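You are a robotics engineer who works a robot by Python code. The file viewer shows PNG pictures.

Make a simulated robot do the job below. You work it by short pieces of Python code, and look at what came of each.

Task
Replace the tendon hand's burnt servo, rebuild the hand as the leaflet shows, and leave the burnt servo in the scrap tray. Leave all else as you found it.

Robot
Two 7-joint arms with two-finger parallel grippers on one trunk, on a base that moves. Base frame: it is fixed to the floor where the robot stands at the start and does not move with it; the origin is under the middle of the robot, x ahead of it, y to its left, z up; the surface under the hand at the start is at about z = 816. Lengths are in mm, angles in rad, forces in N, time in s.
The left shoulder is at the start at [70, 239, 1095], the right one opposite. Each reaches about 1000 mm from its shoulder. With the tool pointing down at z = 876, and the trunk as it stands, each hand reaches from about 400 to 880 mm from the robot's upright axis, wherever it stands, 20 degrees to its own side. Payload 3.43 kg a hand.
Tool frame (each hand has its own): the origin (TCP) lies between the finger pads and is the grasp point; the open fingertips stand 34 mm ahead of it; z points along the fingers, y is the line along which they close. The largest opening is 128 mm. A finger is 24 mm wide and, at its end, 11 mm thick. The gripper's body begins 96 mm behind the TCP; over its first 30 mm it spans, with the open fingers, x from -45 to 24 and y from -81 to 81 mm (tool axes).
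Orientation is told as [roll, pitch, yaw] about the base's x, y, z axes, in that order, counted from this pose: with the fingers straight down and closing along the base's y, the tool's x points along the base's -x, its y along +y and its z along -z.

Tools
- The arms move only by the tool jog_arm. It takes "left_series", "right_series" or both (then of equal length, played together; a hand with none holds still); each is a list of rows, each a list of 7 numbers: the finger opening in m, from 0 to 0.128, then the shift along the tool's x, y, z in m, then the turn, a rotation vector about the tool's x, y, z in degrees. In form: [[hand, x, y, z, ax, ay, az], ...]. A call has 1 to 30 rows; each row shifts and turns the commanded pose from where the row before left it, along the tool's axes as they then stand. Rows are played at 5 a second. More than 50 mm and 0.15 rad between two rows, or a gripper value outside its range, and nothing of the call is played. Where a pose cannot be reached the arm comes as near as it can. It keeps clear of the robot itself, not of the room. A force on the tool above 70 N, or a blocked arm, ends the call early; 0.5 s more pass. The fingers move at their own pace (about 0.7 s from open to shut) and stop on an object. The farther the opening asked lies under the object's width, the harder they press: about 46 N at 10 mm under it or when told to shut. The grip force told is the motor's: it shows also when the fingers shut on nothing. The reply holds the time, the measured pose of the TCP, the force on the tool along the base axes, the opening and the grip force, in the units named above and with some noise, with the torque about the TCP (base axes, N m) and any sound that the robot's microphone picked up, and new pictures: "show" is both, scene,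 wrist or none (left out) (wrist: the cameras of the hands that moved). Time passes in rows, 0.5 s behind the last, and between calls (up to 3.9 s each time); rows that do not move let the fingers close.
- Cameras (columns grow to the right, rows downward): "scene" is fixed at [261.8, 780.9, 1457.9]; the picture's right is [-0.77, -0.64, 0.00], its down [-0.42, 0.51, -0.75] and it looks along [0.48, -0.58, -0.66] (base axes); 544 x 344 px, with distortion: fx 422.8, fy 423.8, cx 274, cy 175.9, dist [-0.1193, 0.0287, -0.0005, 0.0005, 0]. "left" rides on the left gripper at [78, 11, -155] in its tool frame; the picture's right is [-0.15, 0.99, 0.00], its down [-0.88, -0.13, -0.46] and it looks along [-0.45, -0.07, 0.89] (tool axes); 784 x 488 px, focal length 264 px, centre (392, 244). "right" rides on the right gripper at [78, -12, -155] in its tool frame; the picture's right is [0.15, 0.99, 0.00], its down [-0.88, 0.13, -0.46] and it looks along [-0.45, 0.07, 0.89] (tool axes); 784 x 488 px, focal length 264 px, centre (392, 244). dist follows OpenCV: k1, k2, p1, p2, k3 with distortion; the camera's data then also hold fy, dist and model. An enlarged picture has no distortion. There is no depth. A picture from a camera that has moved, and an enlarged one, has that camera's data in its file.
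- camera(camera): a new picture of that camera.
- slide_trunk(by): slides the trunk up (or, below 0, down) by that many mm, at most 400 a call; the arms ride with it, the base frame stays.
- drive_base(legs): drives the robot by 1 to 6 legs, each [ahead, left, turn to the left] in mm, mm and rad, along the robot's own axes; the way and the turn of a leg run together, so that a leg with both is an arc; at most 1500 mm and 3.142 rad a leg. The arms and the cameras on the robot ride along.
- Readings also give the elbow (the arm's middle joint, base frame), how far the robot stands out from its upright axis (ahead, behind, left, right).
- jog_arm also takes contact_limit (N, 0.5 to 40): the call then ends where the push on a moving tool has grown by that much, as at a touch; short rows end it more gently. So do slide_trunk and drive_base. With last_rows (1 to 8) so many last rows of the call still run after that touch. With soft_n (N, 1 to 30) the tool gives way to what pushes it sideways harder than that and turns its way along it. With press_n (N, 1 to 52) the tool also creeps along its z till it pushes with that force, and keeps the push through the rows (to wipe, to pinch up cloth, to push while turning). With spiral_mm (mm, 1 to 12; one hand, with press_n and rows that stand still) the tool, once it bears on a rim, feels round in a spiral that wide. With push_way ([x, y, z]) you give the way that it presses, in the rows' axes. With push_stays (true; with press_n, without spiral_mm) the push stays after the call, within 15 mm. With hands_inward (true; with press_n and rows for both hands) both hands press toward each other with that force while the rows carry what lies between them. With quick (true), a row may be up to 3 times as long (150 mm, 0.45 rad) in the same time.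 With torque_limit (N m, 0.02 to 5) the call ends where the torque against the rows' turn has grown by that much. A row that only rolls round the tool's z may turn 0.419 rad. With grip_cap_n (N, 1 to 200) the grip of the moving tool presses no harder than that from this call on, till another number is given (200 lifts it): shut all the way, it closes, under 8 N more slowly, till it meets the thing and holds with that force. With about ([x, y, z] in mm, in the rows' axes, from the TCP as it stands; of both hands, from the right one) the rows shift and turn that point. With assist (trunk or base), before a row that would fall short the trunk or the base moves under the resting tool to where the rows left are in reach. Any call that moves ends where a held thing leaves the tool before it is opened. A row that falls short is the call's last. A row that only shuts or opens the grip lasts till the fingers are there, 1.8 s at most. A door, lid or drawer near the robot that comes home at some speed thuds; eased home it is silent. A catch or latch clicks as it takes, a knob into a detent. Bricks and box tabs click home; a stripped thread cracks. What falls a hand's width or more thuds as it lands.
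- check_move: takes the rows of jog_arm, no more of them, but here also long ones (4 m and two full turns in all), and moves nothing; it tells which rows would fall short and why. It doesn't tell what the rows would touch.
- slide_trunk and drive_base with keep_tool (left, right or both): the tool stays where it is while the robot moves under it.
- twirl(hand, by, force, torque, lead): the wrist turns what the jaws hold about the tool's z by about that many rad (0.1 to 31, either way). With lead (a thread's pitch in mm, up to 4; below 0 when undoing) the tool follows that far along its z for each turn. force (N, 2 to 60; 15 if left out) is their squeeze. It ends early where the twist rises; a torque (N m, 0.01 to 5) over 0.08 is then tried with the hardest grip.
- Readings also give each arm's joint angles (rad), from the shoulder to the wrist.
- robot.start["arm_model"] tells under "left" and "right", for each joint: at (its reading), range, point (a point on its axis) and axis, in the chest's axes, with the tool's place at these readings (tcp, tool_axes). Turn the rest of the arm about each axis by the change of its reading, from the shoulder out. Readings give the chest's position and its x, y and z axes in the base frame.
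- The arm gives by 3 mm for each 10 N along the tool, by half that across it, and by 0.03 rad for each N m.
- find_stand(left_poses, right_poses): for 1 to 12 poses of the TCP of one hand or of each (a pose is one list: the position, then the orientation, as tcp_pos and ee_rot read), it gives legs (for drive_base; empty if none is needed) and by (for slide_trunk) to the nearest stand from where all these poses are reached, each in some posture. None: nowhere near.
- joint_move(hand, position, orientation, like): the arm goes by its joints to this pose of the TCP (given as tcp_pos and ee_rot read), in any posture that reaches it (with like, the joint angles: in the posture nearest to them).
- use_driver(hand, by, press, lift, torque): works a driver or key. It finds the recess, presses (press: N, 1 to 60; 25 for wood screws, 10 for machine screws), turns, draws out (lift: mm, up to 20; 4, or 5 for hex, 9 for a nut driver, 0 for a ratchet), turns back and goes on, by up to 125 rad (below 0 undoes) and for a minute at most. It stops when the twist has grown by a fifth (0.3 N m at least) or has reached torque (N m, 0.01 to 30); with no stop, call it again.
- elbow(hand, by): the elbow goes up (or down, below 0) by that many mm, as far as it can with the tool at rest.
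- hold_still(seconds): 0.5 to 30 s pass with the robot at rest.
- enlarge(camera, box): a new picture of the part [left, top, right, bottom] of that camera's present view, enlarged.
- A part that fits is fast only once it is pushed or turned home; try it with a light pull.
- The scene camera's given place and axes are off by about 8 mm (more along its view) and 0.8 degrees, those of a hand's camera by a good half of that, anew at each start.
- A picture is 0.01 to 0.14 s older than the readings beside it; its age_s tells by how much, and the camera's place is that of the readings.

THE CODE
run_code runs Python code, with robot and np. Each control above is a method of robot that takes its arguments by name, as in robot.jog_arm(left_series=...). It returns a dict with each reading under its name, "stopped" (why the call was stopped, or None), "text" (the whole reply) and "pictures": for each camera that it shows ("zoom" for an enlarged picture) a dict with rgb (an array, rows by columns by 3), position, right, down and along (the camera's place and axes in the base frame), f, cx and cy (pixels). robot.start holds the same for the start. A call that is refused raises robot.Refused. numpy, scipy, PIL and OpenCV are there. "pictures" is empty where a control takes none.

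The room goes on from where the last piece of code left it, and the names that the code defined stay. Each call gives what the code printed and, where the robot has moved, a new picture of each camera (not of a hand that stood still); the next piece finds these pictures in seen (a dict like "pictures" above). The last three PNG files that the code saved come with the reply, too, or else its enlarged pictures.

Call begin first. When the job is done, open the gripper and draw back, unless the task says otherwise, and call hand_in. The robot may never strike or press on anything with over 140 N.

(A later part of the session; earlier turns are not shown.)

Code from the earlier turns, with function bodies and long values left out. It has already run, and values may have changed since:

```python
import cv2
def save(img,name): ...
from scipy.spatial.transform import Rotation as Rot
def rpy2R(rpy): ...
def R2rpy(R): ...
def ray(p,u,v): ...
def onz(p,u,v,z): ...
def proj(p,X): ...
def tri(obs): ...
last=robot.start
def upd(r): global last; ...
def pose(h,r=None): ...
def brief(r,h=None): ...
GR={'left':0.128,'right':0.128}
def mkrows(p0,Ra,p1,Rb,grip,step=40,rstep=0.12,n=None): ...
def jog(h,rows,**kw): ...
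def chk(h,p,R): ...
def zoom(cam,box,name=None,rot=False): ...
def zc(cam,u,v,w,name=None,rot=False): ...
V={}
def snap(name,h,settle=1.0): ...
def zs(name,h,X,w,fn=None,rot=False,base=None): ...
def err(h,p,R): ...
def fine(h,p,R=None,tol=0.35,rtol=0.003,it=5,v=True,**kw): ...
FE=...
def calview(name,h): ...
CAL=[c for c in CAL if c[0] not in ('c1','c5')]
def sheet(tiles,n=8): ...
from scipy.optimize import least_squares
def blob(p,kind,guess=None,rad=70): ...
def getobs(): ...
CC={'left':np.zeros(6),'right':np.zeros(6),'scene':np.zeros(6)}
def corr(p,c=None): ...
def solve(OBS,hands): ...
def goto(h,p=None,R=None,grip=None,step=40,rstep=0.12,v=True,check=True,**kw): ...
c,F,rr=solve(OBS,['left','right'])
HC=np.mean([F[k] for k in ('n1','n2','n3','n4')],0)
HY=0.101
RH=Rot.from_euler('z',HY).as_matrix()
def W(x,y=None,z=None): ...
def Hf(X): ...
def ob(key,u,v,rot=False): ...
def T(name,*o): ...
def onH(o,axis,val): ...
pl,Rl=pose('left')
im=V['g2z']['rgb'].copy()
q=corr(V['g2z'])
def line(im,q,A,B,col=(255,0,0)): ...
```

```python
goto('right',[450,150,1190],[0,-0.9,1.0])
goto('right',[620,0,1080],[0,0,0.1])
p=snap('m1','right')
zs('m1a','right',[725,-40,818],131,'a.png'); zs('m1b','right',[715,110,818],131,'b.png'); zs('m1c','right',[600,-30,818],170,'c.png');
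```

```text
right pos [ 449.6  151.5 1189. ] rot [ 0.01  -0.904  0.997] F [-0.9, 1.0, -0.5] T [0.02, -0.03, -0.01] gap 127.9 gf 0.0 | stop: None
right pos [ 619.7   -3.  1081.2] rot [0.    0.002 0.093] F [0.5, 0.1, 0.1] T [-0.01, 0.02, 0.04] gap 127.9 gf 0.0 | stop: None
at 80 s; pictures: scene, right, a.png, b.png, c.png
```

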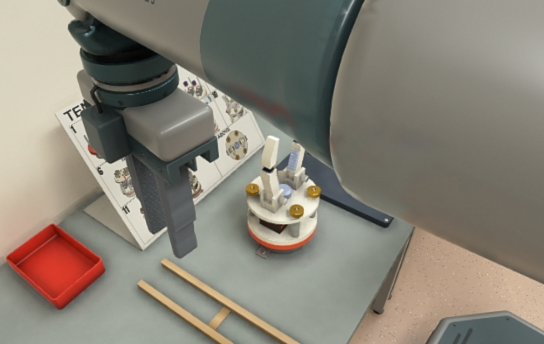

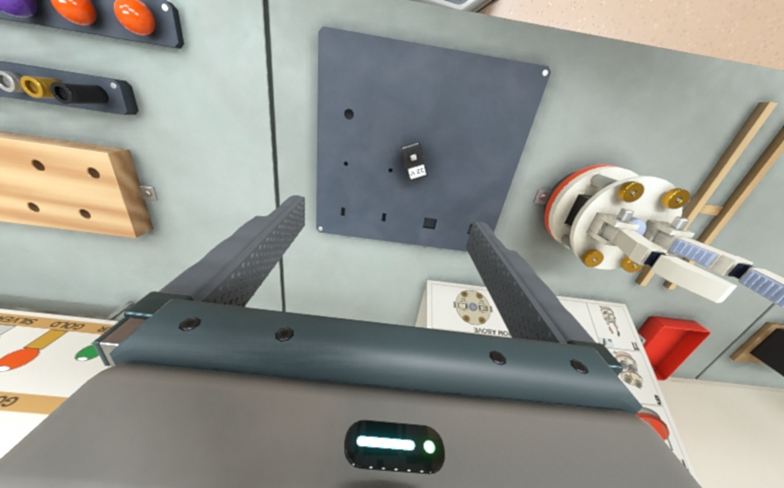

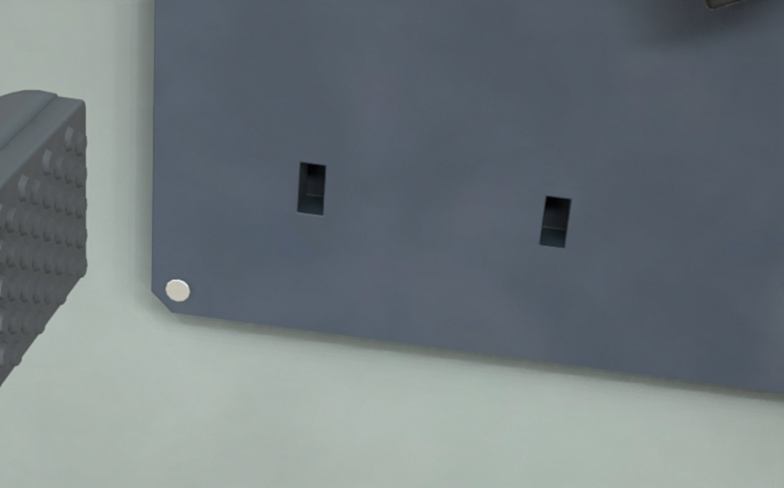

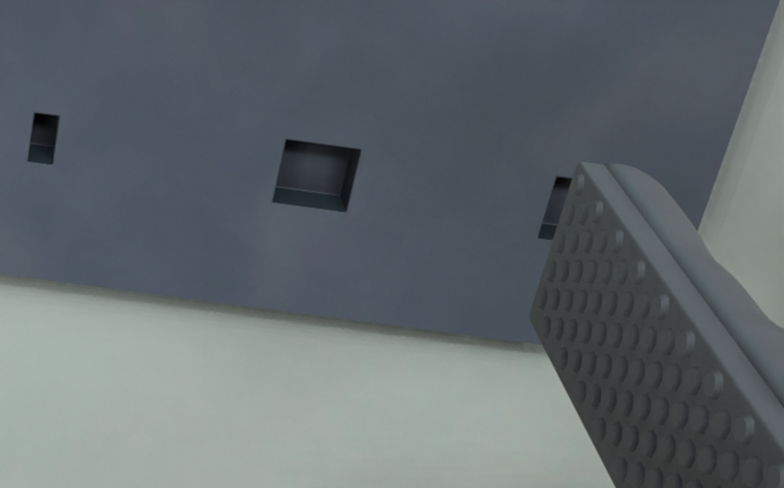

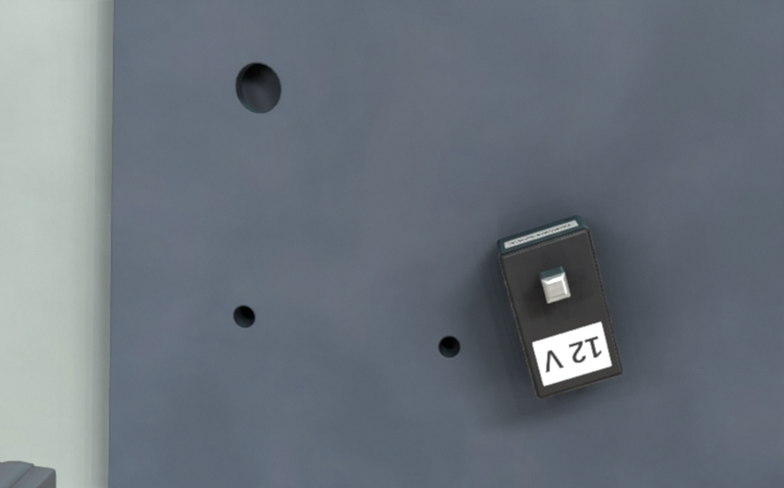

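```python
MZ=817.5
def ctr(key,pts,z): return np.mean([onH((key,u,v),2,z) for u,v in pts],0)
for n,key,pts in [('slot1','m1a',[(299,162),(327,165),(324,215),(297,213)]),('slot2','m1a',[(545,196),(572,198),(566,247),(540,245)]),('sq1','m1b',[(285,139),(362,149),(347,211),(272,202)])]:
    print(n,[onH((key,u,v),2,MZ).round(1)[:2] for u,v in pts],ctr(key,pts,MZ))
for n,uv,uv2 in [('pad',(258.5,88),(236,88)),('pin1',(244.5,316.5),(233,316.5)),('pin2',(449.5,346.5),(438,346.5))]:
    a=onH(('m1c',*uv),2,MZ); print(n,a,2*np.linalg.norm(a-onH(('m1c',*uv2),2,MZ)))
goto('right',[520,-250,1150],[0,0,0.1])
goto('left',[520,600,1200],[0,0,0.1])
r=upd(robot.drive_base(legs=[[20,-100,0]])); brief(r); print(r['robot x, y, heading'],r['chest position'])
r=upd(robot.joint_move(hand='left',position=[560,480,1200],orientation=[0,0,0.1],like=[1.8,1.0,-1.6,1.6,1.8,-1.7,1.3])); print(r['text'])
```

```text
slot1 [array([  63.3, -400.8]), array([  63. , -392.9]), array([  78.3, -392.8]), array([  78.8, -400.5])] [  70.853 -396.732  817.5  ]
slot2 [array([  63.2, -330.5]), array([  62.7, -322.8]), array([  78. , -322.5]), array([  78.4, -330. ])] [  70.588 -326.44   817.5  ]
sq1 [array([  60.6, -257.7]), array([  60.4, -235.1]), array([  80.2, -235.1]), array([  80.6, -257.5])] [  70.474 -246.363  817.5  ]
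pad [ -79.633 -396.954  817.5  ] 14.104613114723035
pin1 [  -9.356 -396.851  817.5  ] 7.8160019482107135
pin2 [  -9.513 -326.597  817.5  ] 7.8844840354433385
right pos [ 520.9 -248.  1149.4] rot [ 0.003 -0.006  0.102] F [0.2, 0.3, -0.6] T [0.0, 0.01, -0.04] gap 127.9 gf 0.0 | stop: None
left pos [ 518.   600.1 1200.5] rot [-0.007 -0.001  0.103] F [0.3, 0.8, -0.5] T [0.01, 0.05, -0.01] gap 34.1 gf 0.1 | stop: None
left pos [ 538.2  503.4 1200.7] rot [-0.001 -0.002  0.103] F [-0.6, -0.1, -0.4] T [0.0, 0.02, 0.04] gap 34.1 gf 0.1 | stop: None
right pos [ 539.5 -343.8 1148.9] rot [ 0.    -0.003  0.104] F [-0.2, -0.7, 0.0] T [0.02, 0.02, -0.01] gap 127.9 gf 0.0 | stop: None
[20.8, -97.1, 0.001] [23.6, -94.2, 1293.6]
t: 94.6
left_tcp_pos: [558.6, 479.5, 1200.5]
left_ee_rot: [0.0, -0.001, 0.1]
left_contact_force: [0.5, 0.2, 0.4]
left_wrist_torque: [0.01, -0.03, 0.01]
left_finger_gap: 34.1
left_finger_force: 0.0
left_joint angles: [1.778, 1.279, -1.454, 1.569, 1.63, -1.881, 0.403]
left_elbow: [238.8, 542.3, 1333.6]
right_tcp_pos: [540.4, -346.0, 1150.3]
right_ee_rot: [0.0, -0.003, 0.104]
right_contact_force: [-0.3, 0.3, -0.3]
right_wrist_torque: [0.02, -0.02, -0.01]
right_finger_gap: 127.9
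right_finger_force: 0.2
right_joint angles: [2.211, 0.789, -2.169, 2.07, 1.908, -1.272, 0.991]
right_elbow: [362.0, -620.9, 1474.9]
trunk travel left (down, up): [-774.0, 166.0]
robot x, y, heading: [20.8, -97.2, 0.001]
stands out: [590.0, 299.0, 708.0, 606.0]
chest position: [24.2, -96.8, 1297.1]
chest axes: [[1.0, -0.0005, -0.0035], [0.0005, 1.0, -0.0009], [0.0035, 0.0009, 1.0]]
at 95 s; pictures: scene, right, left
```

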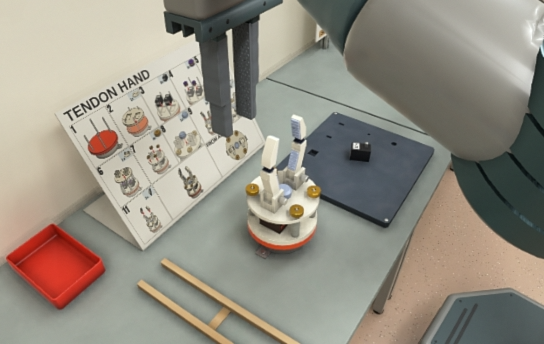

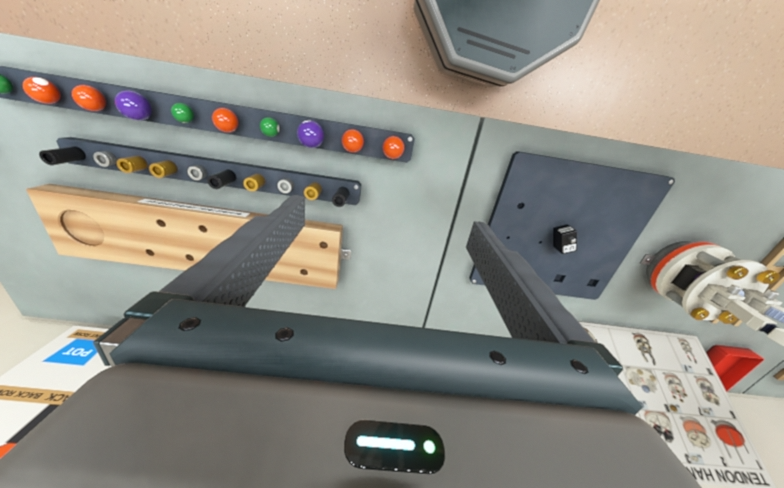

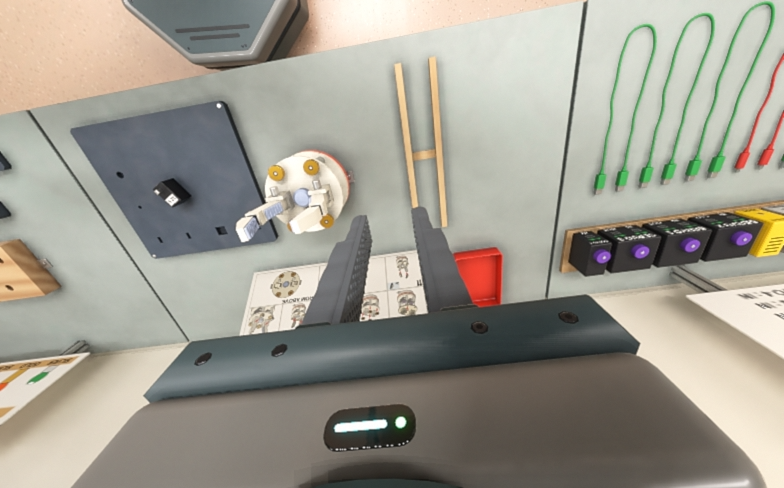

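```python
def RT(yaw=0,pitch=0,roll=0): return rpy2R([np.radians(roll),np.radians(pitch),HY+np.radians(yaw)])
def hp(h='left'):
    p,R=pose(h); e=R2rpy(R); return Hf(p).round(2), np.degrees([e[0],e[1],e[2]-HY]).round(2)
def rodcheck(name,h='left',ks=('n1','n2','n3','n4')):
    p=snap(name,h); out=[]
    for k in FE:
        u,v=proj(p,FE[k])
        if not(20<u<764 and 12<v<300): continue
        z=zs(name+k,h,FE[k],131,base=p); b=blob(z,k[0],proj(corr(z),FE[k])); out.append((k,name+k))
        if b: print(name,k,(onH((name+k,*b[1]),2,FE[k][2])-Hf(FE[k])).round(2)[:2],end='; ')
    print(); return (name,h,out)
CAL2=[]
for i,(pp,yaw) in enumerate([((50,0,1125),0),((0,50,1125),85),((40,-60,1125),0),((0,-50,1125),-85)]):
    goto('left',W(pp),RT(yaw),grip=0.06); CAL2.append(rodcheck('k%d'%i)); print(last['left_joint angles'])
goto('left',W(50,-20,1125),RT(0),grip=0.03)
p=snap('ft','left'); pl,Rl=pose('left'); z=zs('ftz','left',pl+Rl@[0,0,30],131)
im=z['rgb'].copy(); q=corr(z); g=last['left_finger_gap']/2
for s in (-1,1):
    line(im,q,pl+Rl@[12,s*g,34],pl+Rl@[-12,s*g,34]); line(im,q,pl+Rl@[12,s*g,34],pl+Rl@[12,s*(g+11),34]); line(im,q,pl+Rl@[12,s*g,34],pl+Rl@[12,s*g,0]); line(im,q,pl+Rl@[-12,s*g,34],pl+Rl@[-12,s*g,0])
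save(im,'a.png')
```

```text
left pos [ 656.   324.7 1124. ] rot [-0.002  0.001  0.1  ] F [0.2, 0.9, -0.3] T [-0.02, -0.02, -0.02] gap 59.9 gf 0.1 | stop: None
k0 n1 [-0.59 -1.08]; k0 n2 [-0.57 -1.12]; k0 n3 [-0.56 -0.91]; k0 n4 [-0.53 -1.12]; k0 d2 [-0.43 -0.98]; 
[1.689, 0.979, -1.553, 1.552, 1.634, -1.686, 0.679]
left pos [ 601.1  374.9 1127.3] rot [-0.001  0.004  1.585] F [0.4, -0.1, 0.3] T [-0.02, -0.02, 0.0] gap 59.9 gf 0.0 | stop: None
k1 n1 [-0.74 -0.33]; k1 n2 [-0.71 -0.41]; k1 n3 [-0.72 -0.27]; k1 n4 [-0.66 -0.43]; 
[1.717, 1.15, -1.576, 1.686, 1.646, -1.686, 2.124]
left pos [ 652.3  267.1 1122.8] rot [0.005 0.006 0.103] F [-0.1, -0.5, -0.3] T [-0.01, 0.01, 0.0] gap 59.9 gf 0.1 | stop: None
k2 n1 [-1.29 -1.16]; k2 n2 [-1.24 -1.31]; k2 n3 [-1.44 -1.06]; k2 n4 [-1.33 -1.38]; k2 d1 [-1.26 -1.13]; k2 d2 [-1.66 -0.87]; 
[1.663, 0.92, -1.536, 1.637, 1.632, -1.677, 0.826]
left pos [ 610.7  272.1 1124.9] rot [-0.002  0.005 -1.391] F [0.3, -0.7, -0.9] T [0.0, 0.0, 0.0] gap 59.9 gf 0.2 | stop: None
k3 n1 [-1.57  0.49]; k3 n2 [-1.52  0.28]; k3 n3 [-1.85  0.56]; k3 n4 [-1.78  0.16]; k3 d1 [-1.63  0.82]; 
[1.637, 1.002, -1.491, 1.787, 1.63, -1.698, -0.599]
left pos [ 656.7  306.9 1126.5] rot [-0.004 -0.001  0.102] F [-0.5, -0.3, -0.1] T [-0.01, 0.02, 0.02] gap 29.9 gf 0.0 | stop: None
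at 115 s; pictures: scene, left, a.png
```

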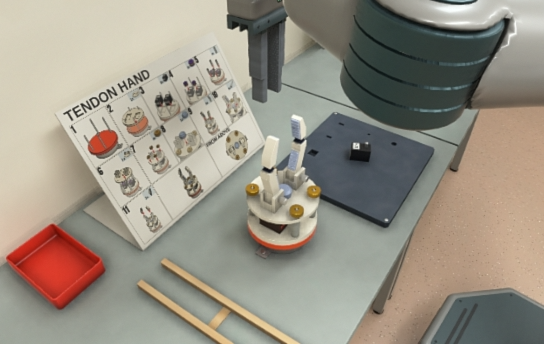

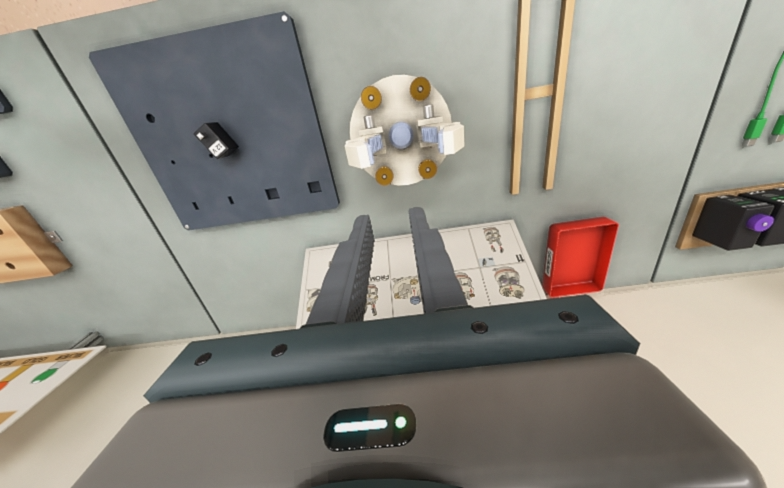

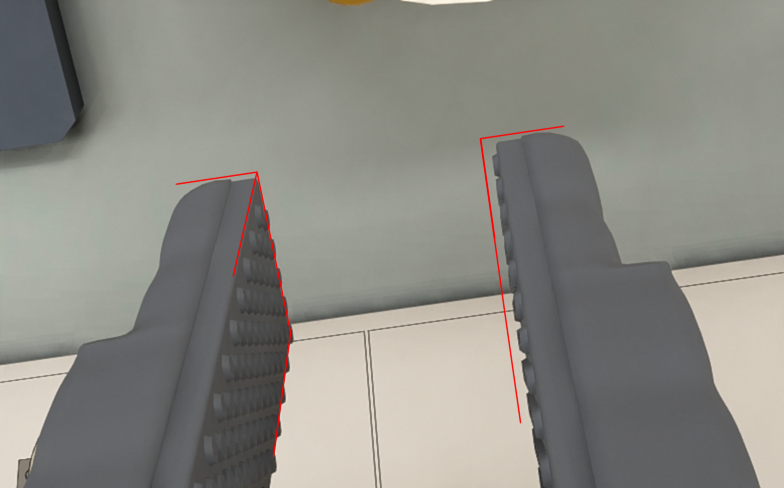

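```python
V['ftz']['gap']=last['left_finger_gap']
tiles=[]
for g in (0.010,0.120):
    jog('left',[[g,0,0,0,0,0,0]]*5); p=snap('ft','left'); pl,Rl=pose('left')
    for s in (-1,1):
        X=pl+Rl@[12,s*(last['left_finger_gap']/2+1),34]
        z=zs('ft%d_%d'%(g*1000,s),'left',X,131,base=p); z['gap']=last['left_finger_gap']
        u,v=np.round(proj(corr(z),X)).astype(int); print(g,s,z['gap'],'origin',u-40,v-40)
        tiles.append(cv2.resize(z['rgb'][v-40:v+40,u-40:u+40],None,fx=4,fy=4,interpolation=cv2.INTER_CUBIC))
z=V['ftz']
for u,v in [(255,179),(497,142)]:
    print('origin',u-40,v-40); tiles.append(cv2.resize(z['rgb'][v-40:v+40,u-40:u+40],None,fx=4,fy=4,interpolation=cv2.INTER_CUBIC))
save(np.clip(sheet(tiles,3).astype(float)*2-80,0,255).astype(np.uint8),'a.png')
```

```text
0.01 -1 10.1 origin 345 214
0.01 1 10.1 origin 339 215
0.12 -1 119.7 origin 360 214
0.12 1 119.7 origin 323 215
origin 215 139
origin 457 102
at 121 s; pictures: scene, left, a.png
```

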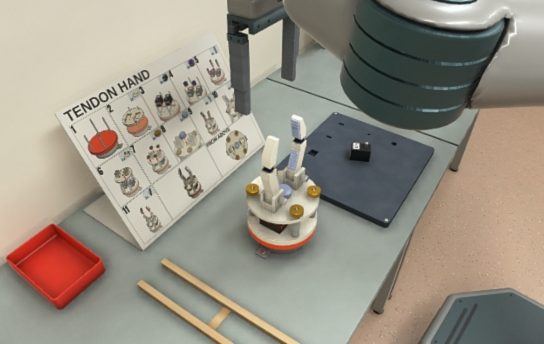

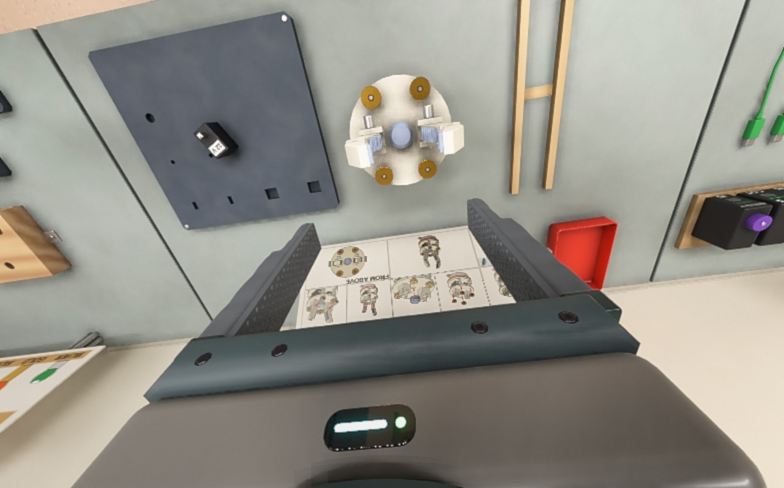

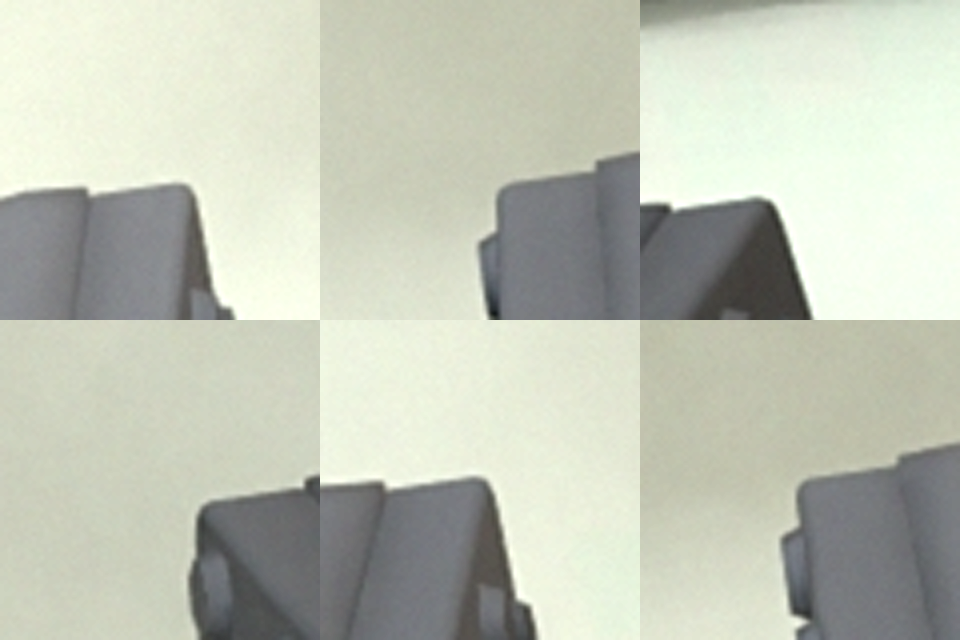

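```python
FT=[('ft10_-1',-1,(345+88/4,214+189/4)),('ft10_1',1,(339+277/4,215+162/4)),('ft120_-1',-1,(360+30/4,214+205/4)),('ft120_1',1,(323+307/4,215+161/4)),('ftz',-1,(215+65/4,139+163/4)),('ftz',1,(457+259/4,102+137/4))]
CAL0=list(CAL); CAL=CAL0+CAL2; OBS=getobs()
def solve2():
    ks=list(FE)
    def un(x): return {'left':x[:6],'right':x[6:12]},x[12:15],x[15:18],dict(zip(ks,x[18:].reshape(-1,3)))
    def res(x):
        c,ft,sh,F=un(x); o=[]
        for key,k,uv in OBS:
            p=V[key]; q=corr(p,c[p['hand']]); X=F[k]-(0 if key[0]=='k' else sh)
            o+=list((proj(q,X)-uv)*np.linalg.norm(X-q['position'])/q['f']/0.4)
        for key,s,uv in FT:
            p=V[key]; q=corr(p,c['left']); X=p['tcp']+p['R']@[ft[0],s*(p['gap']/2+ft[1]),ft[2]]
            o+=list((proj(q,X)-uv)*np.linalg.norm(X-q['position'])/q['f']/0.15)
        o+=[(ft[0]-12)/0.7,(ft[2]-34)/0.7]+list(sh/1.0)
        for a,b,L in (('n1','n2',60),('n3','n4',60),('n1','n3',96),('n2','n4',96)): o.append((np.linalg.norm(F[a]-F[b])-L)/0.15)
        for h in c: o+=list(c[h][:3]/5)+list(c[h][3:]/0.01)
        return np.array(o)
    x0=np.r_[CC['left'],CC['right'],12,4,34,0,0,0,np.concatenate([FE[k] for k in ks])]
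    s=least_squares(res,x0,x_scale=np.r_[np.tile([1,1,1,.003,.003,.003],2),np.ones(6+3*len(ks))])
    return un(s.x),s.fun
(c,ft,sh,F),fun=solve2(); print(c,ft,sh); 
for k in F: print(k,Hf(F[k]))
n=len(OBS); rr=fun[:2*n].reshape(-1,2)*0.4; print(rr.std(), fun[2*n:2*n+12]*0.15)
import itertools
for g,it in itertools.groupby(zip(OBS,rr),key=lambda a:a[0][0][:2]): print(g,np.mean([a[1] for a in it],0).round(2),end='; ')
```

```text
{'left': array([ 0.949,  0.662, -7.507,  0.005, -0.003,  0.008]), 'right': array([ 1.198, -0.678, -1.617, -0.006, -0.   , -0.003])} [12.521  4.21  31.089] [-1.038 -0.799 -0.014]
n1 [-48.958 -30.516 922.59 ]
n2 [-48.992  29.561 922.755]
n3 [ 47.135 -30.518 922.356]
n4 [ 47.055  29.575 922.68 ]
d1 [-168.489 -138.581  817.399]
d2 [ 106.025 -432.894  817.106]
0.43308926688812877 [-0.415  0.058  0.052 -0.003  0.694 -0.163  0.028 -0.233 -0.546  0.239 -0.364  0.157]
c0 [-0.25 -0.12]; c2 [-0.13  0.95]; c3 [ 0.01 -0.33]; c4 [-0.07  0.07]; c6 [-0.31 -0.55]; r1 [-0.06 -0.16]; r2 [0.21 0.39]; r3 [-0.15 -0.17]; r4 [-0.04  0.02]; r5 [-0.04 -0.06]; r7 [0.41 0.31]; k0 [ 0.21 -0.74]; k1 [-0.06 -0.36]; k2 [0.68 0.17]; k3 [0.52 0.75];
at 121 s; pictures: none, as the robot has not moved
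```

```python
def corr(p,c=None):
    if c is None: c=CC[p['hand']]
    q=dict(p); A=np.stack([p['right'],p['down'],p['along']],1)
    U,_,Vt=np.linalg.svd(A); A=U@Vt
    q['position']=np.array(p['position'])+A@c[:3]
    B=A@Rot.from_rotvec(c[3:6]).as_matrix()
    q['right'],q['down'],q['along']=B.T
    if len(c)>6: q['f']=p['f']*(1+c[6])
    return q
views=sorted({o[0][:2] for o in OBS})
def solve3(fs=0.02,sv=0.5,sr=0.001):
    ks=list(FE); nv=len(views)
    def un(x): return {'left':x[:7],'right':x[7:14]},x[14:17],x[17:20],dict(zip(ks,x[20:38].reshape(-1,3))),dict(zip(views,x[38:].reshape(-1,6)))
    def res(x):
        c,ft,sh,F,dv=un(x); o=[]
        for key,k,uv in OBS:
            p=V[key]; q=corr(p,c[p['hand']]); X=F[k]-(0 if key[0]=='k' else sh); d=dv[key[:2]]
            X=X+d[:3]+np.cross(d[3:],X-p['tcp'])
            o+=list((proj(q,X)-uv)*np.linalg.norm(X-q['position'])/q['f']/0.08)
        for key,s,uv in FT:
            p=V[key]; q=corr(p,c['left']); X=p['tcp']+p['R']@[ft[0],s*(p['gap']/2+ft[1]),ft[2]]
            o+=list((proj(q,X)-uv)*np.linalg.norm(X-q['position'])/q['f']/0.1)
        o+=[(ft[0]-12)/0.7,(ft[2]-34)/0.7]+list(sh/1.0)
        for a,b,L in (('n1','n2',60),('n3','n4',60),('n1','n3',96),('n2','n4',96)): o.append((np.linalg.norm(F[a]-F[b])-L)/0.1)
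        for h in c: o+=list(c[h][:3]/5)+list(c[h][3:6]/0.01)+[c[h][6]/fs]
        for d in dv.values(): o+=list(d[:3]/sv)+list(d[3:]/sr)
        return np.array(o)
    x0=np.r_[CC['left'][:6],0,CC['right'][:6],0,12,4,34,0,0,0,np.concatenate([FE[k] for k in ks]),np.zeros(6*nv)]
    s=least_squares(res,x0,x_scale=np.r_[np.tile([1,1,1,.003,.003,.003,.003],2),np.ones(24),np.tile([1,1,1,.003,.003,.003],nv)],max_nfev=15)
    return un(s.x),s.fun,s.cost
for fs in (1e-5,0.02):
    (c,ft,sh,F,dv),fun,cost=solve3(fs); print('cost',cost,c,ft,sh)
    print({k:Hf(F[k]).round(1) for k in F}); print((fun[:2*n]*0.08).std(), fun[2*n:2*n+12]*0.1)
    print({k:np.r_[d[:3],d[3:]*1000].round(1) for k,d in dv.items()})
```

```text
cost 82.59459283924826 {'left': array([ 0.873, -0.681, -5.08 ,  0.004, -0.003,  0.007, -0.   ]), 'right': array([ 1.996, -3.08 , -0.658, -0.01 , -0.002, -0.003, -0.   ])} [12.957  3.99  32.457] [-0.897 -0.607 -0.889]
{'n1': array([-48.9, -30.6, 920.5]), 'n2': array([-48.9,  29.3, 920.6]), 'n3': array([ 47.1, -30.6, 920.6]), 'n4': array([ 47. ,  29.4, 920.6]), 'd1': array([-167.7, -138.4,  815.8]), 'd2': array([ 106.1, -431.7,  815.6])}
0.027875880724358402 [-0.197  0.022 -0.042  0.026  0.532 -0.198  0.35  -0.206 -0.401  0.206 -0.389  0.188]
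{'c0': array([ 0.2, -0. , -0. ,  1. , -0.2,  0.6]), 'c2': array([-0.2,  0. , -0.7, -0.2,  0.9, -1.1]), 'c3': array([-0.3, -0.1,  0.6,  0.3, -0.5, -0.1]), 'c4': array([ 0.1, -0.5, -0.3, -0.4,  0.3,  0.3]), 'c6': array([ 0.6,  0. ,  0.3, -0.1, -0.1,  1.7]), 'k0': array([ 0.6, -0.5,  0.3,  0. , -0.2,  0.4]), 'k1': array([ 0.2,  0.5,  0.2,  0.3, -0.1, -0.2]), 'k2': array([-0.1, -0.7, -0. , -0.6,  0.4, -0.5]), 'k3': array([-1. ,  0.6, -0.6, -0.3, -0.2,  0.2]), 'r1': array([-0.1, -0.1,  0.1,  0.1,  0.6, -0.7]), 'r2': array([-0. , -0.3, -0.4, -0.1,  0.6, -1.2]), 'r3': array([-0.2,  0.4, -0.1,  0.3, -0.1,  0.1]), 'r4': array([-0.5,  0.4,  0.9, -1.1,  0.1, -0.1]), 'r5': array([ 0.1,  0.2,  0.1,  0.6, -0.7,  1.6]), 'r7': array([ 0.6,  0.3, -0.2,  0.1, -0.4, -0.2])}
cost 79.83684780601178 {'left': array([ 0.791, -0.636, -4.138,  0.004, -0.002,  0.007, -0.004]), 'right': array([ 2.04 , -2.85 ,  0.197, -0.01 , -0.002, -0.003, -0.003])} [12.798  3.981 32.574] [-0.879 -0.635 -0.988]
{'n1': array([-48.9, -30.6, 920.7]), 'n2': array([-48.9,  29.4, 920.8]), 'n3': array([ 47.1, -30.5, 920.7]), 'n4': array([ 47.1,  29.5, 920.7]), 'd1': array([-167.7, -138.3,  816.1]), 'd2': array([ 106.1, -432.1,  815.6])}
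0.029864815814041466 [-0.187  0.021 -0.044  0.026  0.523 -0.195  0.358 -0.209 -0.394  0.205 -0.388  0.187]
{'c0': array([ 0.2,  0. , -0.1,  0.8, -0.4,  0.6]), 'c2': array([-0.3, -0.1, -0.6,  0.1,  1.1, -0.7]), 'c3': array([-0.2, -0.2,  0.7,  0.3, -0.4, -0.2]), 'c4': array([ 0.1, -0.4, -0.3, -0.2,  0.5,  0.1]), 'c6': array([ 0.5,  0.1,  0.2, -0.2, -0.3,  1.7]), 'k0': array([ 0.6, -0.4,  0.2, -0.2, -0.3,  0.4]), 'k1': array([ 0.1,  0.4,  0.2,  0.3, -0.1, -0.3]), 'k2': array([-0.1, -0.7, -0. , -0.7,  0.3, -0.5]), 'k3': array([-0.9,  0.5, -0.6, -0.3, -0.2,  0. ]), 'r1': array([-0. , -0.1,  0.2,  0. ,  0.6, -0.8]), 'r2': array([-0. , -0.3, -0.4, -0.1,  0.6, -1.2]), 'r3': array([-0.2,  0.3, -0.1,  0.2, -0.1,  0.2]), 'r4': array([-0.4,  0.3,  0.8, -0.8,  0.1,  0.1]), 'r5': array([ 0. ,  0.2,  0.1,  0.5, -0.7,  1.4]), 'r7': array([ 0.7,  0.3, -0.2,  0.2, -0.5, -0.2])}
at 121 s; pictures: none, as the robot has not moved
```

```python
(c,ft,sh,F,dv),fun,cost=solve3(1e-5)
CC['left']=c['left'][:6];CC['right']=c['right'][:6];FE.update(F)
HC=np.mean([F[k] for k in ('n1','n2','n3','n4')],0); HC[2]=0; print(HC)
def T2(name,*o):
    X,e=tri([ob(*a) for a in o]); print(name,Hf(X+sh).round(1),np.round(e,2))
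T2('clev front bot outer',('s2a',538,209,1),('s3a',385,189,1))
T2('clev rear top outer',('s2a',622,67,1),('s3a',529,55,1))
T2('pinR',('s2a',463,88,1),('s3a',333,73,1),('s1b',528,406,1))
T2('pinL',('s2a',258,59,1),('s3a',308,70,1),('s1b',326,440,1))
T2('servo front bot',('s2a',459,452,1),('s3a',304,421,1))
T2('servo rear top',('s2a',587,322,1),('s3a',517,323,1))
T2('spool top',('s2a',470,254,1),('s3a',378,240,1))
T2('prox top outer front',('s2b',545,231,1),('s3b',412,157,1))
T2('prox top outer rear',('s2b',577,245,1),('s3b',481,169,1))
T2('tip bot outer front',('s2b',545,191,1),('s3b',421,120,1))
T2('tipL top',('s2b',327,81,1),('s3b',383,58,1))
for n_,(u,v) in dict(proxTopIn=(486,233),proxTopOut=(545,231),proxKneeIn=(479,276),proxKneeOut=(538,277),proxLowOut=(493,428),proxLowIn=(436,423),tipBotIn=(496,192),tipBotOut=(545,191),tipKnee=(545,125),tipTopOut=(521,51),tipTopIn=(491,48)).items():
    print(n_,(onH(('s2b',u,v,1),0,-9.5+0.9)+[-0.9,-0.6,-0.9]).round(1))
MZ=815.8
for n_,key,pts in [('slot1','m1a',[(299,162),(327,165),(324,215),(297,213)]),('slot2','m1a',[(545,196),(572,198),(566,247),(540,245)]),('sq1','m1b',[(285,139),(362,149),(347,211),(272,202)])]:
    print(n_,ctr(key,pts,MZ+0.9)+sh)
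```

```text
[604.755 321.431   0.   ]
clev front bot outer [-14.7 -52.6 907.6] [0.3 0.3]
clev rear top outer [ 15.1 -50.9 942.4] [0.38 0.38]
pinR [-28.6 -37.6 931.9] [0.4  0.35 0.22]
pinL [-28.7  34.1 931.9] [0.37 0.3  0.21]
servo front bot [-24.7 -47.1 854. ] [0.01 0.01]
servo rear top [ 22.2 -44.9 879.6] [0.71 0.71]
spool top [-11.4 -32.5 893.6] [0.27 0.27]
prox top outer front [-10.1 -60.6 998.5] [0.3 0.3]
prox top outer rear [  9.7 -58.6 999.4] [0.09 0.09]
tip bot outer front [  -8.6  -58.  1010.1] [0.04 0.04]
tipL top [  -8.3   35.9 1056.8] [0.73 0.73]
proxTopIn [ -9.5 -40.6 998.7]
proxTopOut [ -9.5 -60.3 998.4]
proxKneeIn [ -9.5 -40.  986.2]
proxKneeOut [ -9.5 -59.8 985.6]
proxLowOut [ -9.5 -51.3 943.8]
proxLowIn [ -9.5 -31.5 943.5]
tipBotIn [  -9.5  -42.2 1010.7]
tipBotOut [  -9.5  -58.7 1009.7]
tipKnee [  -9.5  -56.1 1028.8]
tipTopOut [  -9.5  -44.7 1052.3]
tipTopIn [  -9.5  -33.8 1055.1]
slot1 [  70.294 -396.136  815.811]
slot2 [  70.155 -326.138  815.811]
sq1 [  70.184 -246.322  815.811]
at 121 s; pictures: none, as the robot has not moved
```

```python
def boxpts(x0,x1,y0,y1,z0,z1,s=6):
    ax=[np.linspace(a,b,max(2,int(np.ceil((b-a)/s))+1)) for a,b in((x0,x1),(y0,y1),(z0,z1))]
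    G=np.stack(np.meshgrid(*ax,indexing='ij'),-1)
    m=np.zeros(G.shape[:3],bool); m[[0,-1]]=1; m[:,[0,-1]]=1; m[:,:,[0,-1]]=1
    return G[m]
def gboxes(h,g):
    s=1 if h=='left' else -1; a=g/2
    return [(-12,12,a,a+11.5,-11,34),(-12,12,-a-11.5,-a,-11,34),(-13,13,a,a+19,-96,-11),(-13,13,-a-19,-a,-96,-11),(-45,24,-81,81,-126,-96),(-32,32,-70,70,-160,-126),(-48,48,-48,48,-285,-150),(30,102,11*s-25,11*s+25,-190,-145)]
import functools
@functools.lru_cache(None)
def gpts(h,g): return np.vstack([boxpts(*b,s=(3 if i<4 else 8)) for i,b in enumerate(gboxes(h,g))])
def sdbox(P,b):
    lo=np.array(b[0::2]);hi=np.array(b[1::2]); d=np.maximum(lo-P,P-hi)
    return np.linalg.norm(np.maximum(d,0),axis=1)+np.minimum(d.max(1),0)
def sdcyl(P,x,y,r,z0,z1):
    d=np.stack([np.hypot(P[:,0]-x,P[:,1]-y)-r,np.maximum(z0-P[:,2],P[:,2]-z1)],1)
    return np.linalg.norm(np.maximum(d,0),axis=1)+np.minimum(d.max(1),0)
SC={'table':('b',(-215,600,-1500,1500,700,806)),'mat':('b',(-178,118,-443,-128,800,816)),'base':('c',(0,0,68,800,853.5)),'palm':('c',(0,0,68,899.5,907.5)),'pad':('c',(0,0,13.5,907,924)),
 'leaflet':('b',(190,400,-205,215,800,900)),'leaflet2':('b',(225,400,-205,215,900,1090)),'newservo':('c',(-12,-298,30,816,860)),'rack':('b',(-180,145,170,275,800,822))}
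for s,nm in ((1,'L'),(-1,'R')):
    yy=lambda a,b:tuple(sorted((s*a,s*b)))
    SC['clev'+nm]=('b',(-15.5,15.5,*yy(21,51),907,942.5)); SC['prox'+nm]=('b',(-10,10,*yy(25,59.5),942,1000)); SC['tip'+nm]=('b',(-9,9,*yy(28,58),1000,1058))
    SC['pin'+nm]=('b',(-29.5,-15,*yy(30,42),926,938)); SC['servo'+nm]=('b',(-24,24,*yy(17,45),853,880)); SC['spool'+nm]=('c',(-12,s*31,13,880,894))
NUT={'n1':(-48,-30),'n2':(-48,30),'n3':(48,-30),'n4':(48,30)}
for k,(x,y) in NUT.items(): SC[k]=('c',(x,y,13,907,920.7)); SC['sp'+k]=('c',(x,y,8.2,853,899.5)); SC['rod'+k]=('c',(x,y,3,853,920.7))
def clear(h,p,R,g,skip=(),extra=None):
    Pt=gpts(h,int(round(g)))
    if extra is not None: Pt=np.vstack([Pt,extra])
    Pw=Pt@R.T+p; P=Hf(Pw); out={}
    for k,(t,a) in SC.items():
        if k in skip: continue
        out[k]=float((sdbox(P,a) if t=='b' else sdcyl(P,*a)).min())
    o='right' if h=='left' else 'left'; po,Ro=pose(o); Q=(Pw-po)@Ro
    out['othergrip']=float(min(sdbox(Q,b).min() for b in gboxes(o,last[o+'_finger_gap'])))-25
    A=po-Ro[:,2]*236; B=np.array(last[o+'_elbow']); t=np.clip((Pw-A)@(B-A)/((B-A)@(B-A)),0,1)
    out['otherarm']=float(np.linalg.norm(Pw-A-t[:,None]*(B-A),axis=1).min())-100
    return sorted(((round(v,1),k) for k,v in out.items()))
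HELD={'left':None,'right':None}; SKIP=set()
def pathclear(h,p1,R1,g,skip=(),margin=1.0):
    p0,Ra=pose(h); rv=Rot.from_matrix(Ra.T@R1).as_rotvec(); p1=np.array(p1,float)
    n=int(max(2,np.linalg.norm(p1-p0)/12,np.linalg.norm(rv)/0.08))+1
    worst=(1e9,'')
    for t in np.linspace(0,1,n)[1:]:
        c=clear(h,p0+(p1-p0)*t,Ra@Rot.from_rotvec(rv*t).as_matrix(),g,set(skip)|SKIP,HELD[h])[0]
        worst=min(worst,c)
    if worst[0]<margin: raise RuntimeError('clearance %s'%(worst,))
    return worst
def mv(h,pH=None,R=None,grip=None,skip=(),margin=1.0,v=False,**kw):
    p=pose(h)[0] if pH is None else W(pH); R=pose(h)[1] if R is None else R
    g=last[h+'_finger_gap'] if (grip is None or grip==GR[h]) else grip*1000
    w=pathclear(h,p,R,g,skip,margin)
    r=goto(h,p,R,grip,v=False,**kw)
    if v: st(h); print('   clearance',w)
    return r
def FH(r=None,h='left'):
    r=r or last
    return (np.array(r.get(h+'_mean force',r[h+'_contact_force']))@RH).round(1)
def st(h='left',tag=''):
    a,b=hp(h); print(tag,h,'H',a,'deg',b,'F',FH(h=h),'T',(np.array(last[h+'_wrist_torque'])@RH).round(2),'gap',last[h+'_finger_gap'],'gf',last[h+'_finger_force'],('STOP '+str(last['stopped'])) if last['stopped'] else '',[l for l in last['text'].split('\n') if 'sound' in l or 'heard' in l] or '')
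def fin(h,pH,R=None,**kw): return fine(h,W(pH),R,v=False,**kw)
mv('left',(30,0,1150),RT(0),v=True)
mv('right',(-140,-380,1100),RT(20,-30),v=True)
mv('right',(-170,-150,1010),RT(35,-65),v=True)
print(last['right_joint angles'],last['right_elbow'])
p=snap('o','right'); zs('tips0','right',W(0,0,1005),150,'a.png',True);
```

```text
left H [  28.09    0.04 1151.5 ] deg [-0.06 -0.17 -0.11] F [0.2 0.8 0. ] T [0.01 0.02 0.01] gap 119.7 gf 0.0  
   clearance (47.6, 'tipL')
 right H [-141.54 -377.48 1101.8 ] deg [  0.17 -29.97  19.94] F [ 0.1 -0.2 -0.3] T [-0.03  0.    0.01] gap 127.9 gf 0.0  
   clearance (234.7, 'newservo')
 right H [-169.16 -150.14 1011.  ] deg [ -0.06 -64.92  35.24] F [-1.  -0.5 -0.1] T [0.   0.01 0.02] gap 127.9 gf 0.0  
   clearance (148.9, 'n1')
[1.492, -0.234, -2.1, 2.103, 0.106, -1.532, 1.981] [498.8, -210.4, 1252.3]
at 127 s; pictures: scene, right, left, a.png
```

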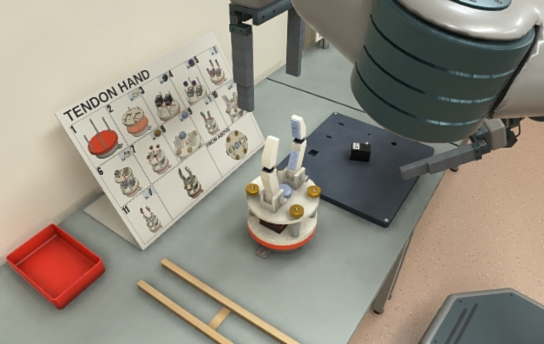

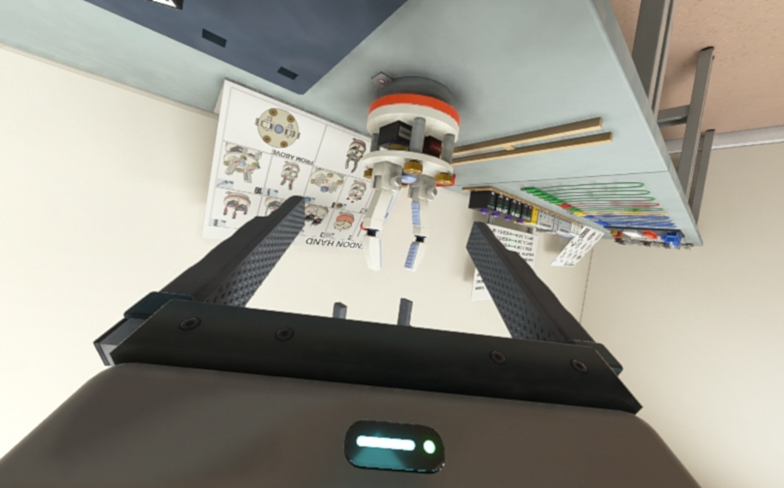

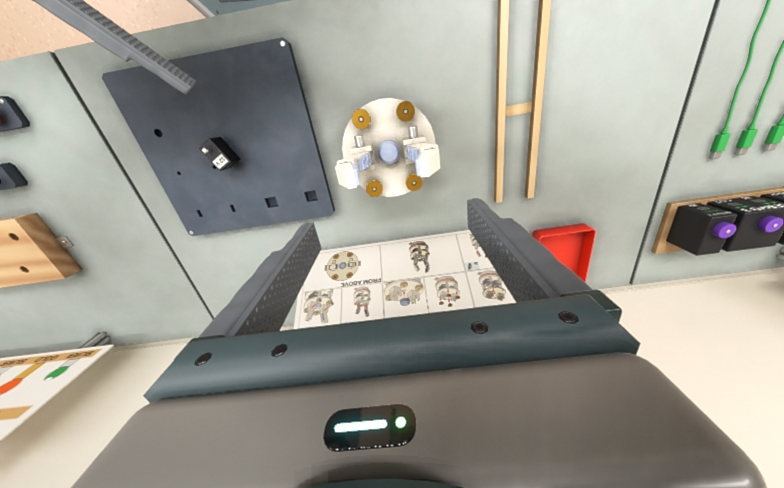

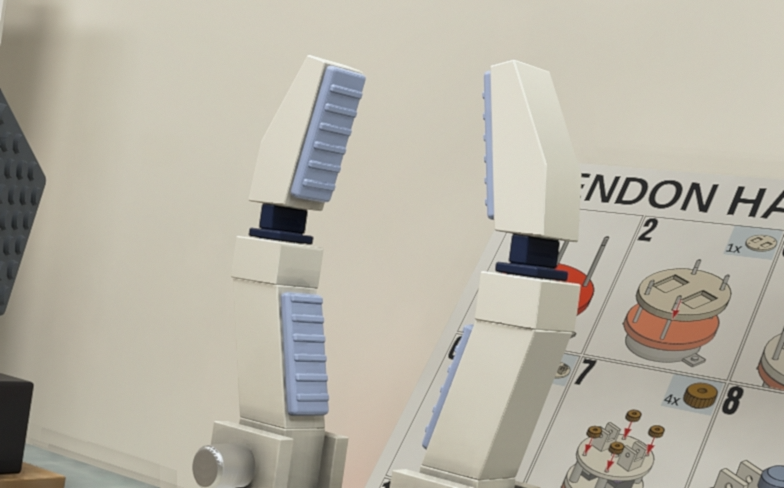

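```python
OBS_POSE=hp('right')
zs('ref_low','right',W(0,0,905),131)
REC={}
mv('left',(0,-47,1130),RT(90),grip=0.036,v=True)
fin('left',(0,-47,1100),RT(90)); st()
mv('left',(0,-47,1050),RT(90),contact_limit=4,v=True)
fin('left',(0,-47,1050),RT(90)); st(); print(last['left_joint angles'])
p=snap('t','left'); zs('tipR_pre','left',W(0,-49,1010),131,'a.png'); zs('o1','right',W(0,-30,1020),131,'b.png',True);
```

```text
left H [   0.44  -45.71 1128.2 ] deg [-0.23 -0.11 89.95] F [0.2 0.4 0.5] T [ 0.01 -0.   -0.04] gap 35.7 gf 0.0  
   clearance (39.1, 'tipR')
 left H [   0.87  -46.46 1101.3 ] deg [ 0.    0.06 90.01] F [ 0.1  0.  -0.2] T [ 0.    0.01 -0.04] gap 35.7 gf 0.1  
 left H [   0.65  -47.64 1050.  ] deg [ 0.    0.06 90.01] F [-0.  -0.2 -0.1] T [ 0.02 -0.02  0.  ] gap 35.7 gf 0.0  
   clearance (8.3, 'tipR')
 left H [  -0.69  -45.9  1050.8 ] deg [ 0.17 -0.4  89.9 ] F [-0.1  0.2  0.1] T [ 0.    0.02 -0.03] gap 35.7 gf 0.1  
[1.534, 1.014, -1.553, 1.803, 1.543, -1.567, 2.461]
at 141 s; pictures: scene, left, a.png, b.png
```

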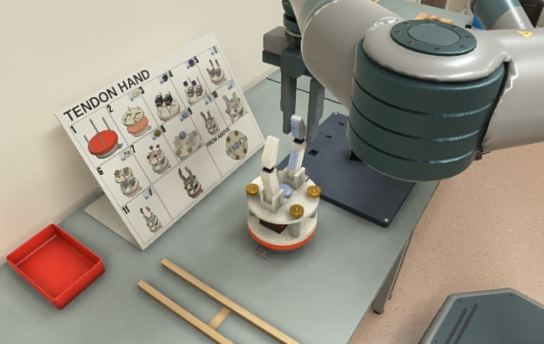

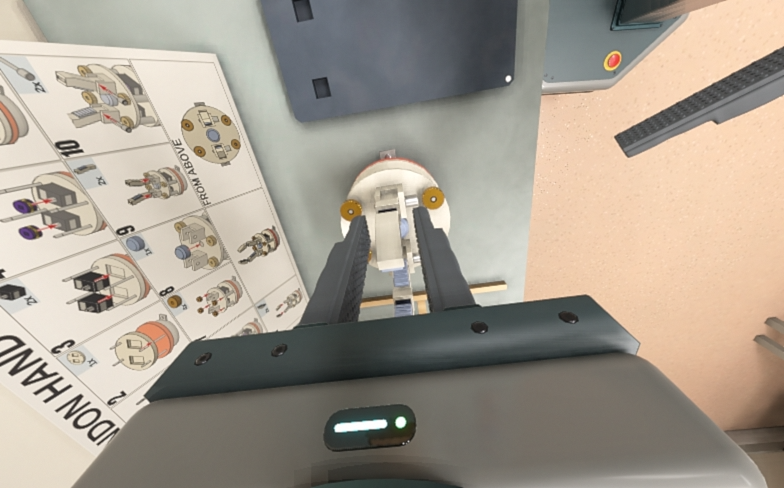

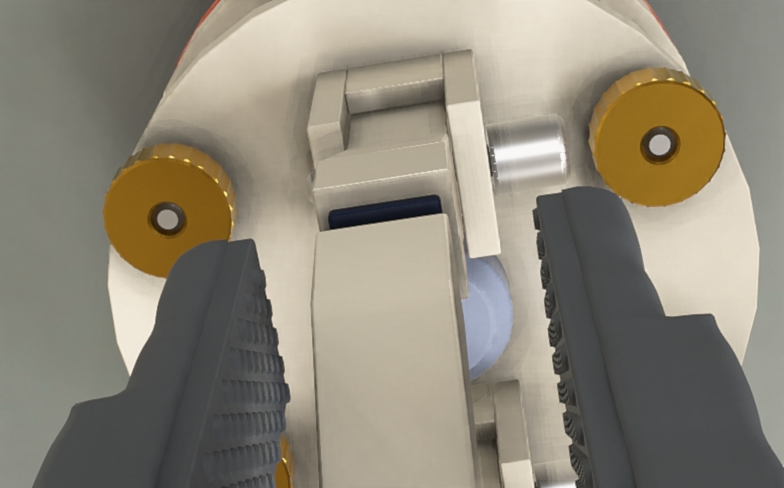

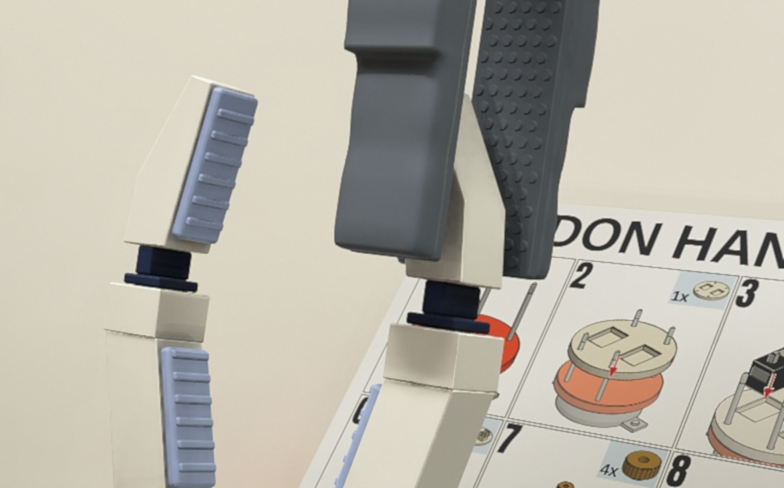

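```python
def rowH(h,dH=(0,0,0),drH=(0,0,0),g=None):
    R=pose(h)[1]; s=R.T@RH@np.array(dH,float)/1000; a=R.T@RH@np.array(drH,float)
    return [GR[h] if g is None else g,*map(float,s),*map(float,a)]
def still(h,n=2,g=None): return [[GR[h] if g is None else g,0,0,0,0,0,0]]*n
def step(h,dH=(0,0,0),drH=(0,0,0),n=1,w=2,**kw):
    return jog(h,[rowH(h,np.array(dH,float)/n,np.array(drH,float)/n)]*n+still(h,w),**kw)
step('left',(0,0,50),n=2); st()
for i in range(3): step('left'); print(hp())
for d in [(0.5,0,0)]*5+[(-0.5,0,0)]*5+[(0,0.5,0)]*4+[(0,-.5,0)]*4+[(0,0,-.5)]*4+[(0,0,.5)]*4:
    step('left',d); print(d,hp(),last['chest position'])
```

```text
left H [  -2.8   -44.98 1102.2 ] deg [ 0.   -0.17 89.84] F [-0.3  0.3  0.2] T [-0.03 -0.03  0.  ] gap 35.7 gf 0.0  
(array([  -2.82,  -45.18, 1102.2 ]), array([ 0.  , -0.17, 89.84]))
(array([  -2.82,  -45.18, 1102.1 ]), array([ 0.  , -0.17, 89.84]))
(array([  -2.82,  -45.18, 1102.1 ]), array([ 0.  , -0.17, 89.84]))
(0.5, 0, 0) (array([  -2.28,  -44.73, 1101.8 ]), array([ 0.  , -0.17, 89.84])) [24.6, -94.9, 1300.8]
(0.5, 0, 0) (array([  -0.25,  -44.53, 1101.4 ]), array([ 0.  , -0.17, 89.84])) [24.6, -94.9, 1300.8]
(0.5, 0, 0) (array([  -0.37,  -44.72, 1101.  ]), array([ 0.  , -0.17, 89.84])) [24.6, -94.9, 1300.8]
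(0.5, 0, 0) (array([  -0.67,  -46.7 , 1100.3 ]), array([ 0.  , -0.17, 89.84])) [24.7, -95.0, 1300.8]
(0.5, 0, 0) (array([  -0.23,  -46.34, 1100.  ]), array([ 0.  , -0.17, 89.84])) [24.7, -94.9, 1300.8]
(-0.5, 0, 0) (array([  -0.22,  -46.24, 1100.  ]), array([ 0.  , -0.17, 89.84])) [24.6, -94.9, 1300.8]
(-0.5, 0, 0) (array([  -0.22,  -46.24, 1100.  ]), array([ 0.  , -0.17, 89.84])) [24.6, -94.9, 1300.8]
(-0.5, 0, 0) (array([   0.61,  -45.02, 1100.1 ]), array([ 0.  , -0.17, 89.84])) [24.6, -94.9, 1300.8]
(-0.5, 0, 0) (array([  -0.52,  -45.21, 1101.3 ]), array([ 0.  , -0.17, 89.84])) [24.6, -94.9, 1300.8]
(-0.5, 0, 0) (array([  -2.17,  -43.64, 1099.7 ]), array([ 0.  , -0.17, 89.84])) [24.6, -94.9, 1300.8]
(0, 0.5, 0) (array([  -2.06,  -43.55, 1099.6 ]), array([ 0.  , -0.17, 89.84])) [24.6, -94.9, 1300.8]
(0, 0.5, 0) (array([  -2.07,  -43.65, 1099.7 ]), array([ 0.  , -0.17, 89.84])) [24.6, -94.9, 1300.8]
(0, 0.5, 0) (array([  -2.07,  -43.65, 1099.7 ]), array([ 0.  , -0.17, 89.84])) [24.6, -94.9, 1300.8]
(0, 0.5, 0) (array([  -2.35,  -43.52, 1099.9 ]), array([ 0.  , -0.17, 89.84])) [24.6, -94.9, 1300.8]
(0, -0.5, 0) (array([  -2.34,  -43.42, 1099.8 ]), array([ 0.  , -0.17, 89.84])) [24.6, -94.9, 1300.8]
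(0, -0.5, 0) (array([  -2.34,  -43.42, 1099.8 ]), array([ 0.  , -0.17, 89.84])) [24.6, -94.9, 1300.8]
(0, -0.5, 0) (array([  -3.38,  -43.71, 1101.1 ]), array([ 0.  , -0.17, 89.84])) [24.6, -95.0, 1300.8]
(0, -0.5, 0) (array([  -3.54,  -45.3 , 1100.5 ]), array([ 0.  , -0.17, 89.84])) [24.6, -95.0, 1300.8]
(0, 0, -0.5) (array([  -3.1 ,  -44.95, 1100.2 ]), array([ 0.  , -0.17, 89.84])) [24.6, -94.9, 1300.8]
(0, 0, -0.5) (array([  -1.96,  -44.56, 1099.6 ]), array([ 0.  , -0.17, 89.84])) [24.6, -94.9, 1300.8]
(0, 0, -0.5) (array([  -2.07,  -44.65, 1099.6 ]), array([ 0.  , -0.17, 89.84])) [24.6, -94.9, 1300.8]
(0, 0, -0.5) (array([  -2.25,  -45.44, 1097.7 ]), array([ 0.  , -0.17, 89.84])) [24.7, -94.9, 1300.8]
(0, 0, 0.5) (array([  -2.96,  -45.56, 1098.7 ]), array([ 0.  , -0.17, 89.84])) [24.6, -94.9, 1300.8]
(0, 0, 0.5) (array([  -2.85,  -45.48, 1098.8 ]), array([ 0.  , -0.17, 89.84])) [24.6, -94.9, 1300.8]
(0, 0, 0.5) (array([  -2.04,  -45.36, 1100.1 ]), array([ 0.  , -0.17, 89.84])) [24.6, -94.9, 1300.8]
(0, 0, 0.5) (array([  -1.36,  -44.62, 1099.4 ]), array([ 0.  , -0.17, 89.84])) [24.6, -94.9, 1300.8]
at 163 s; pictures: scene, left
```

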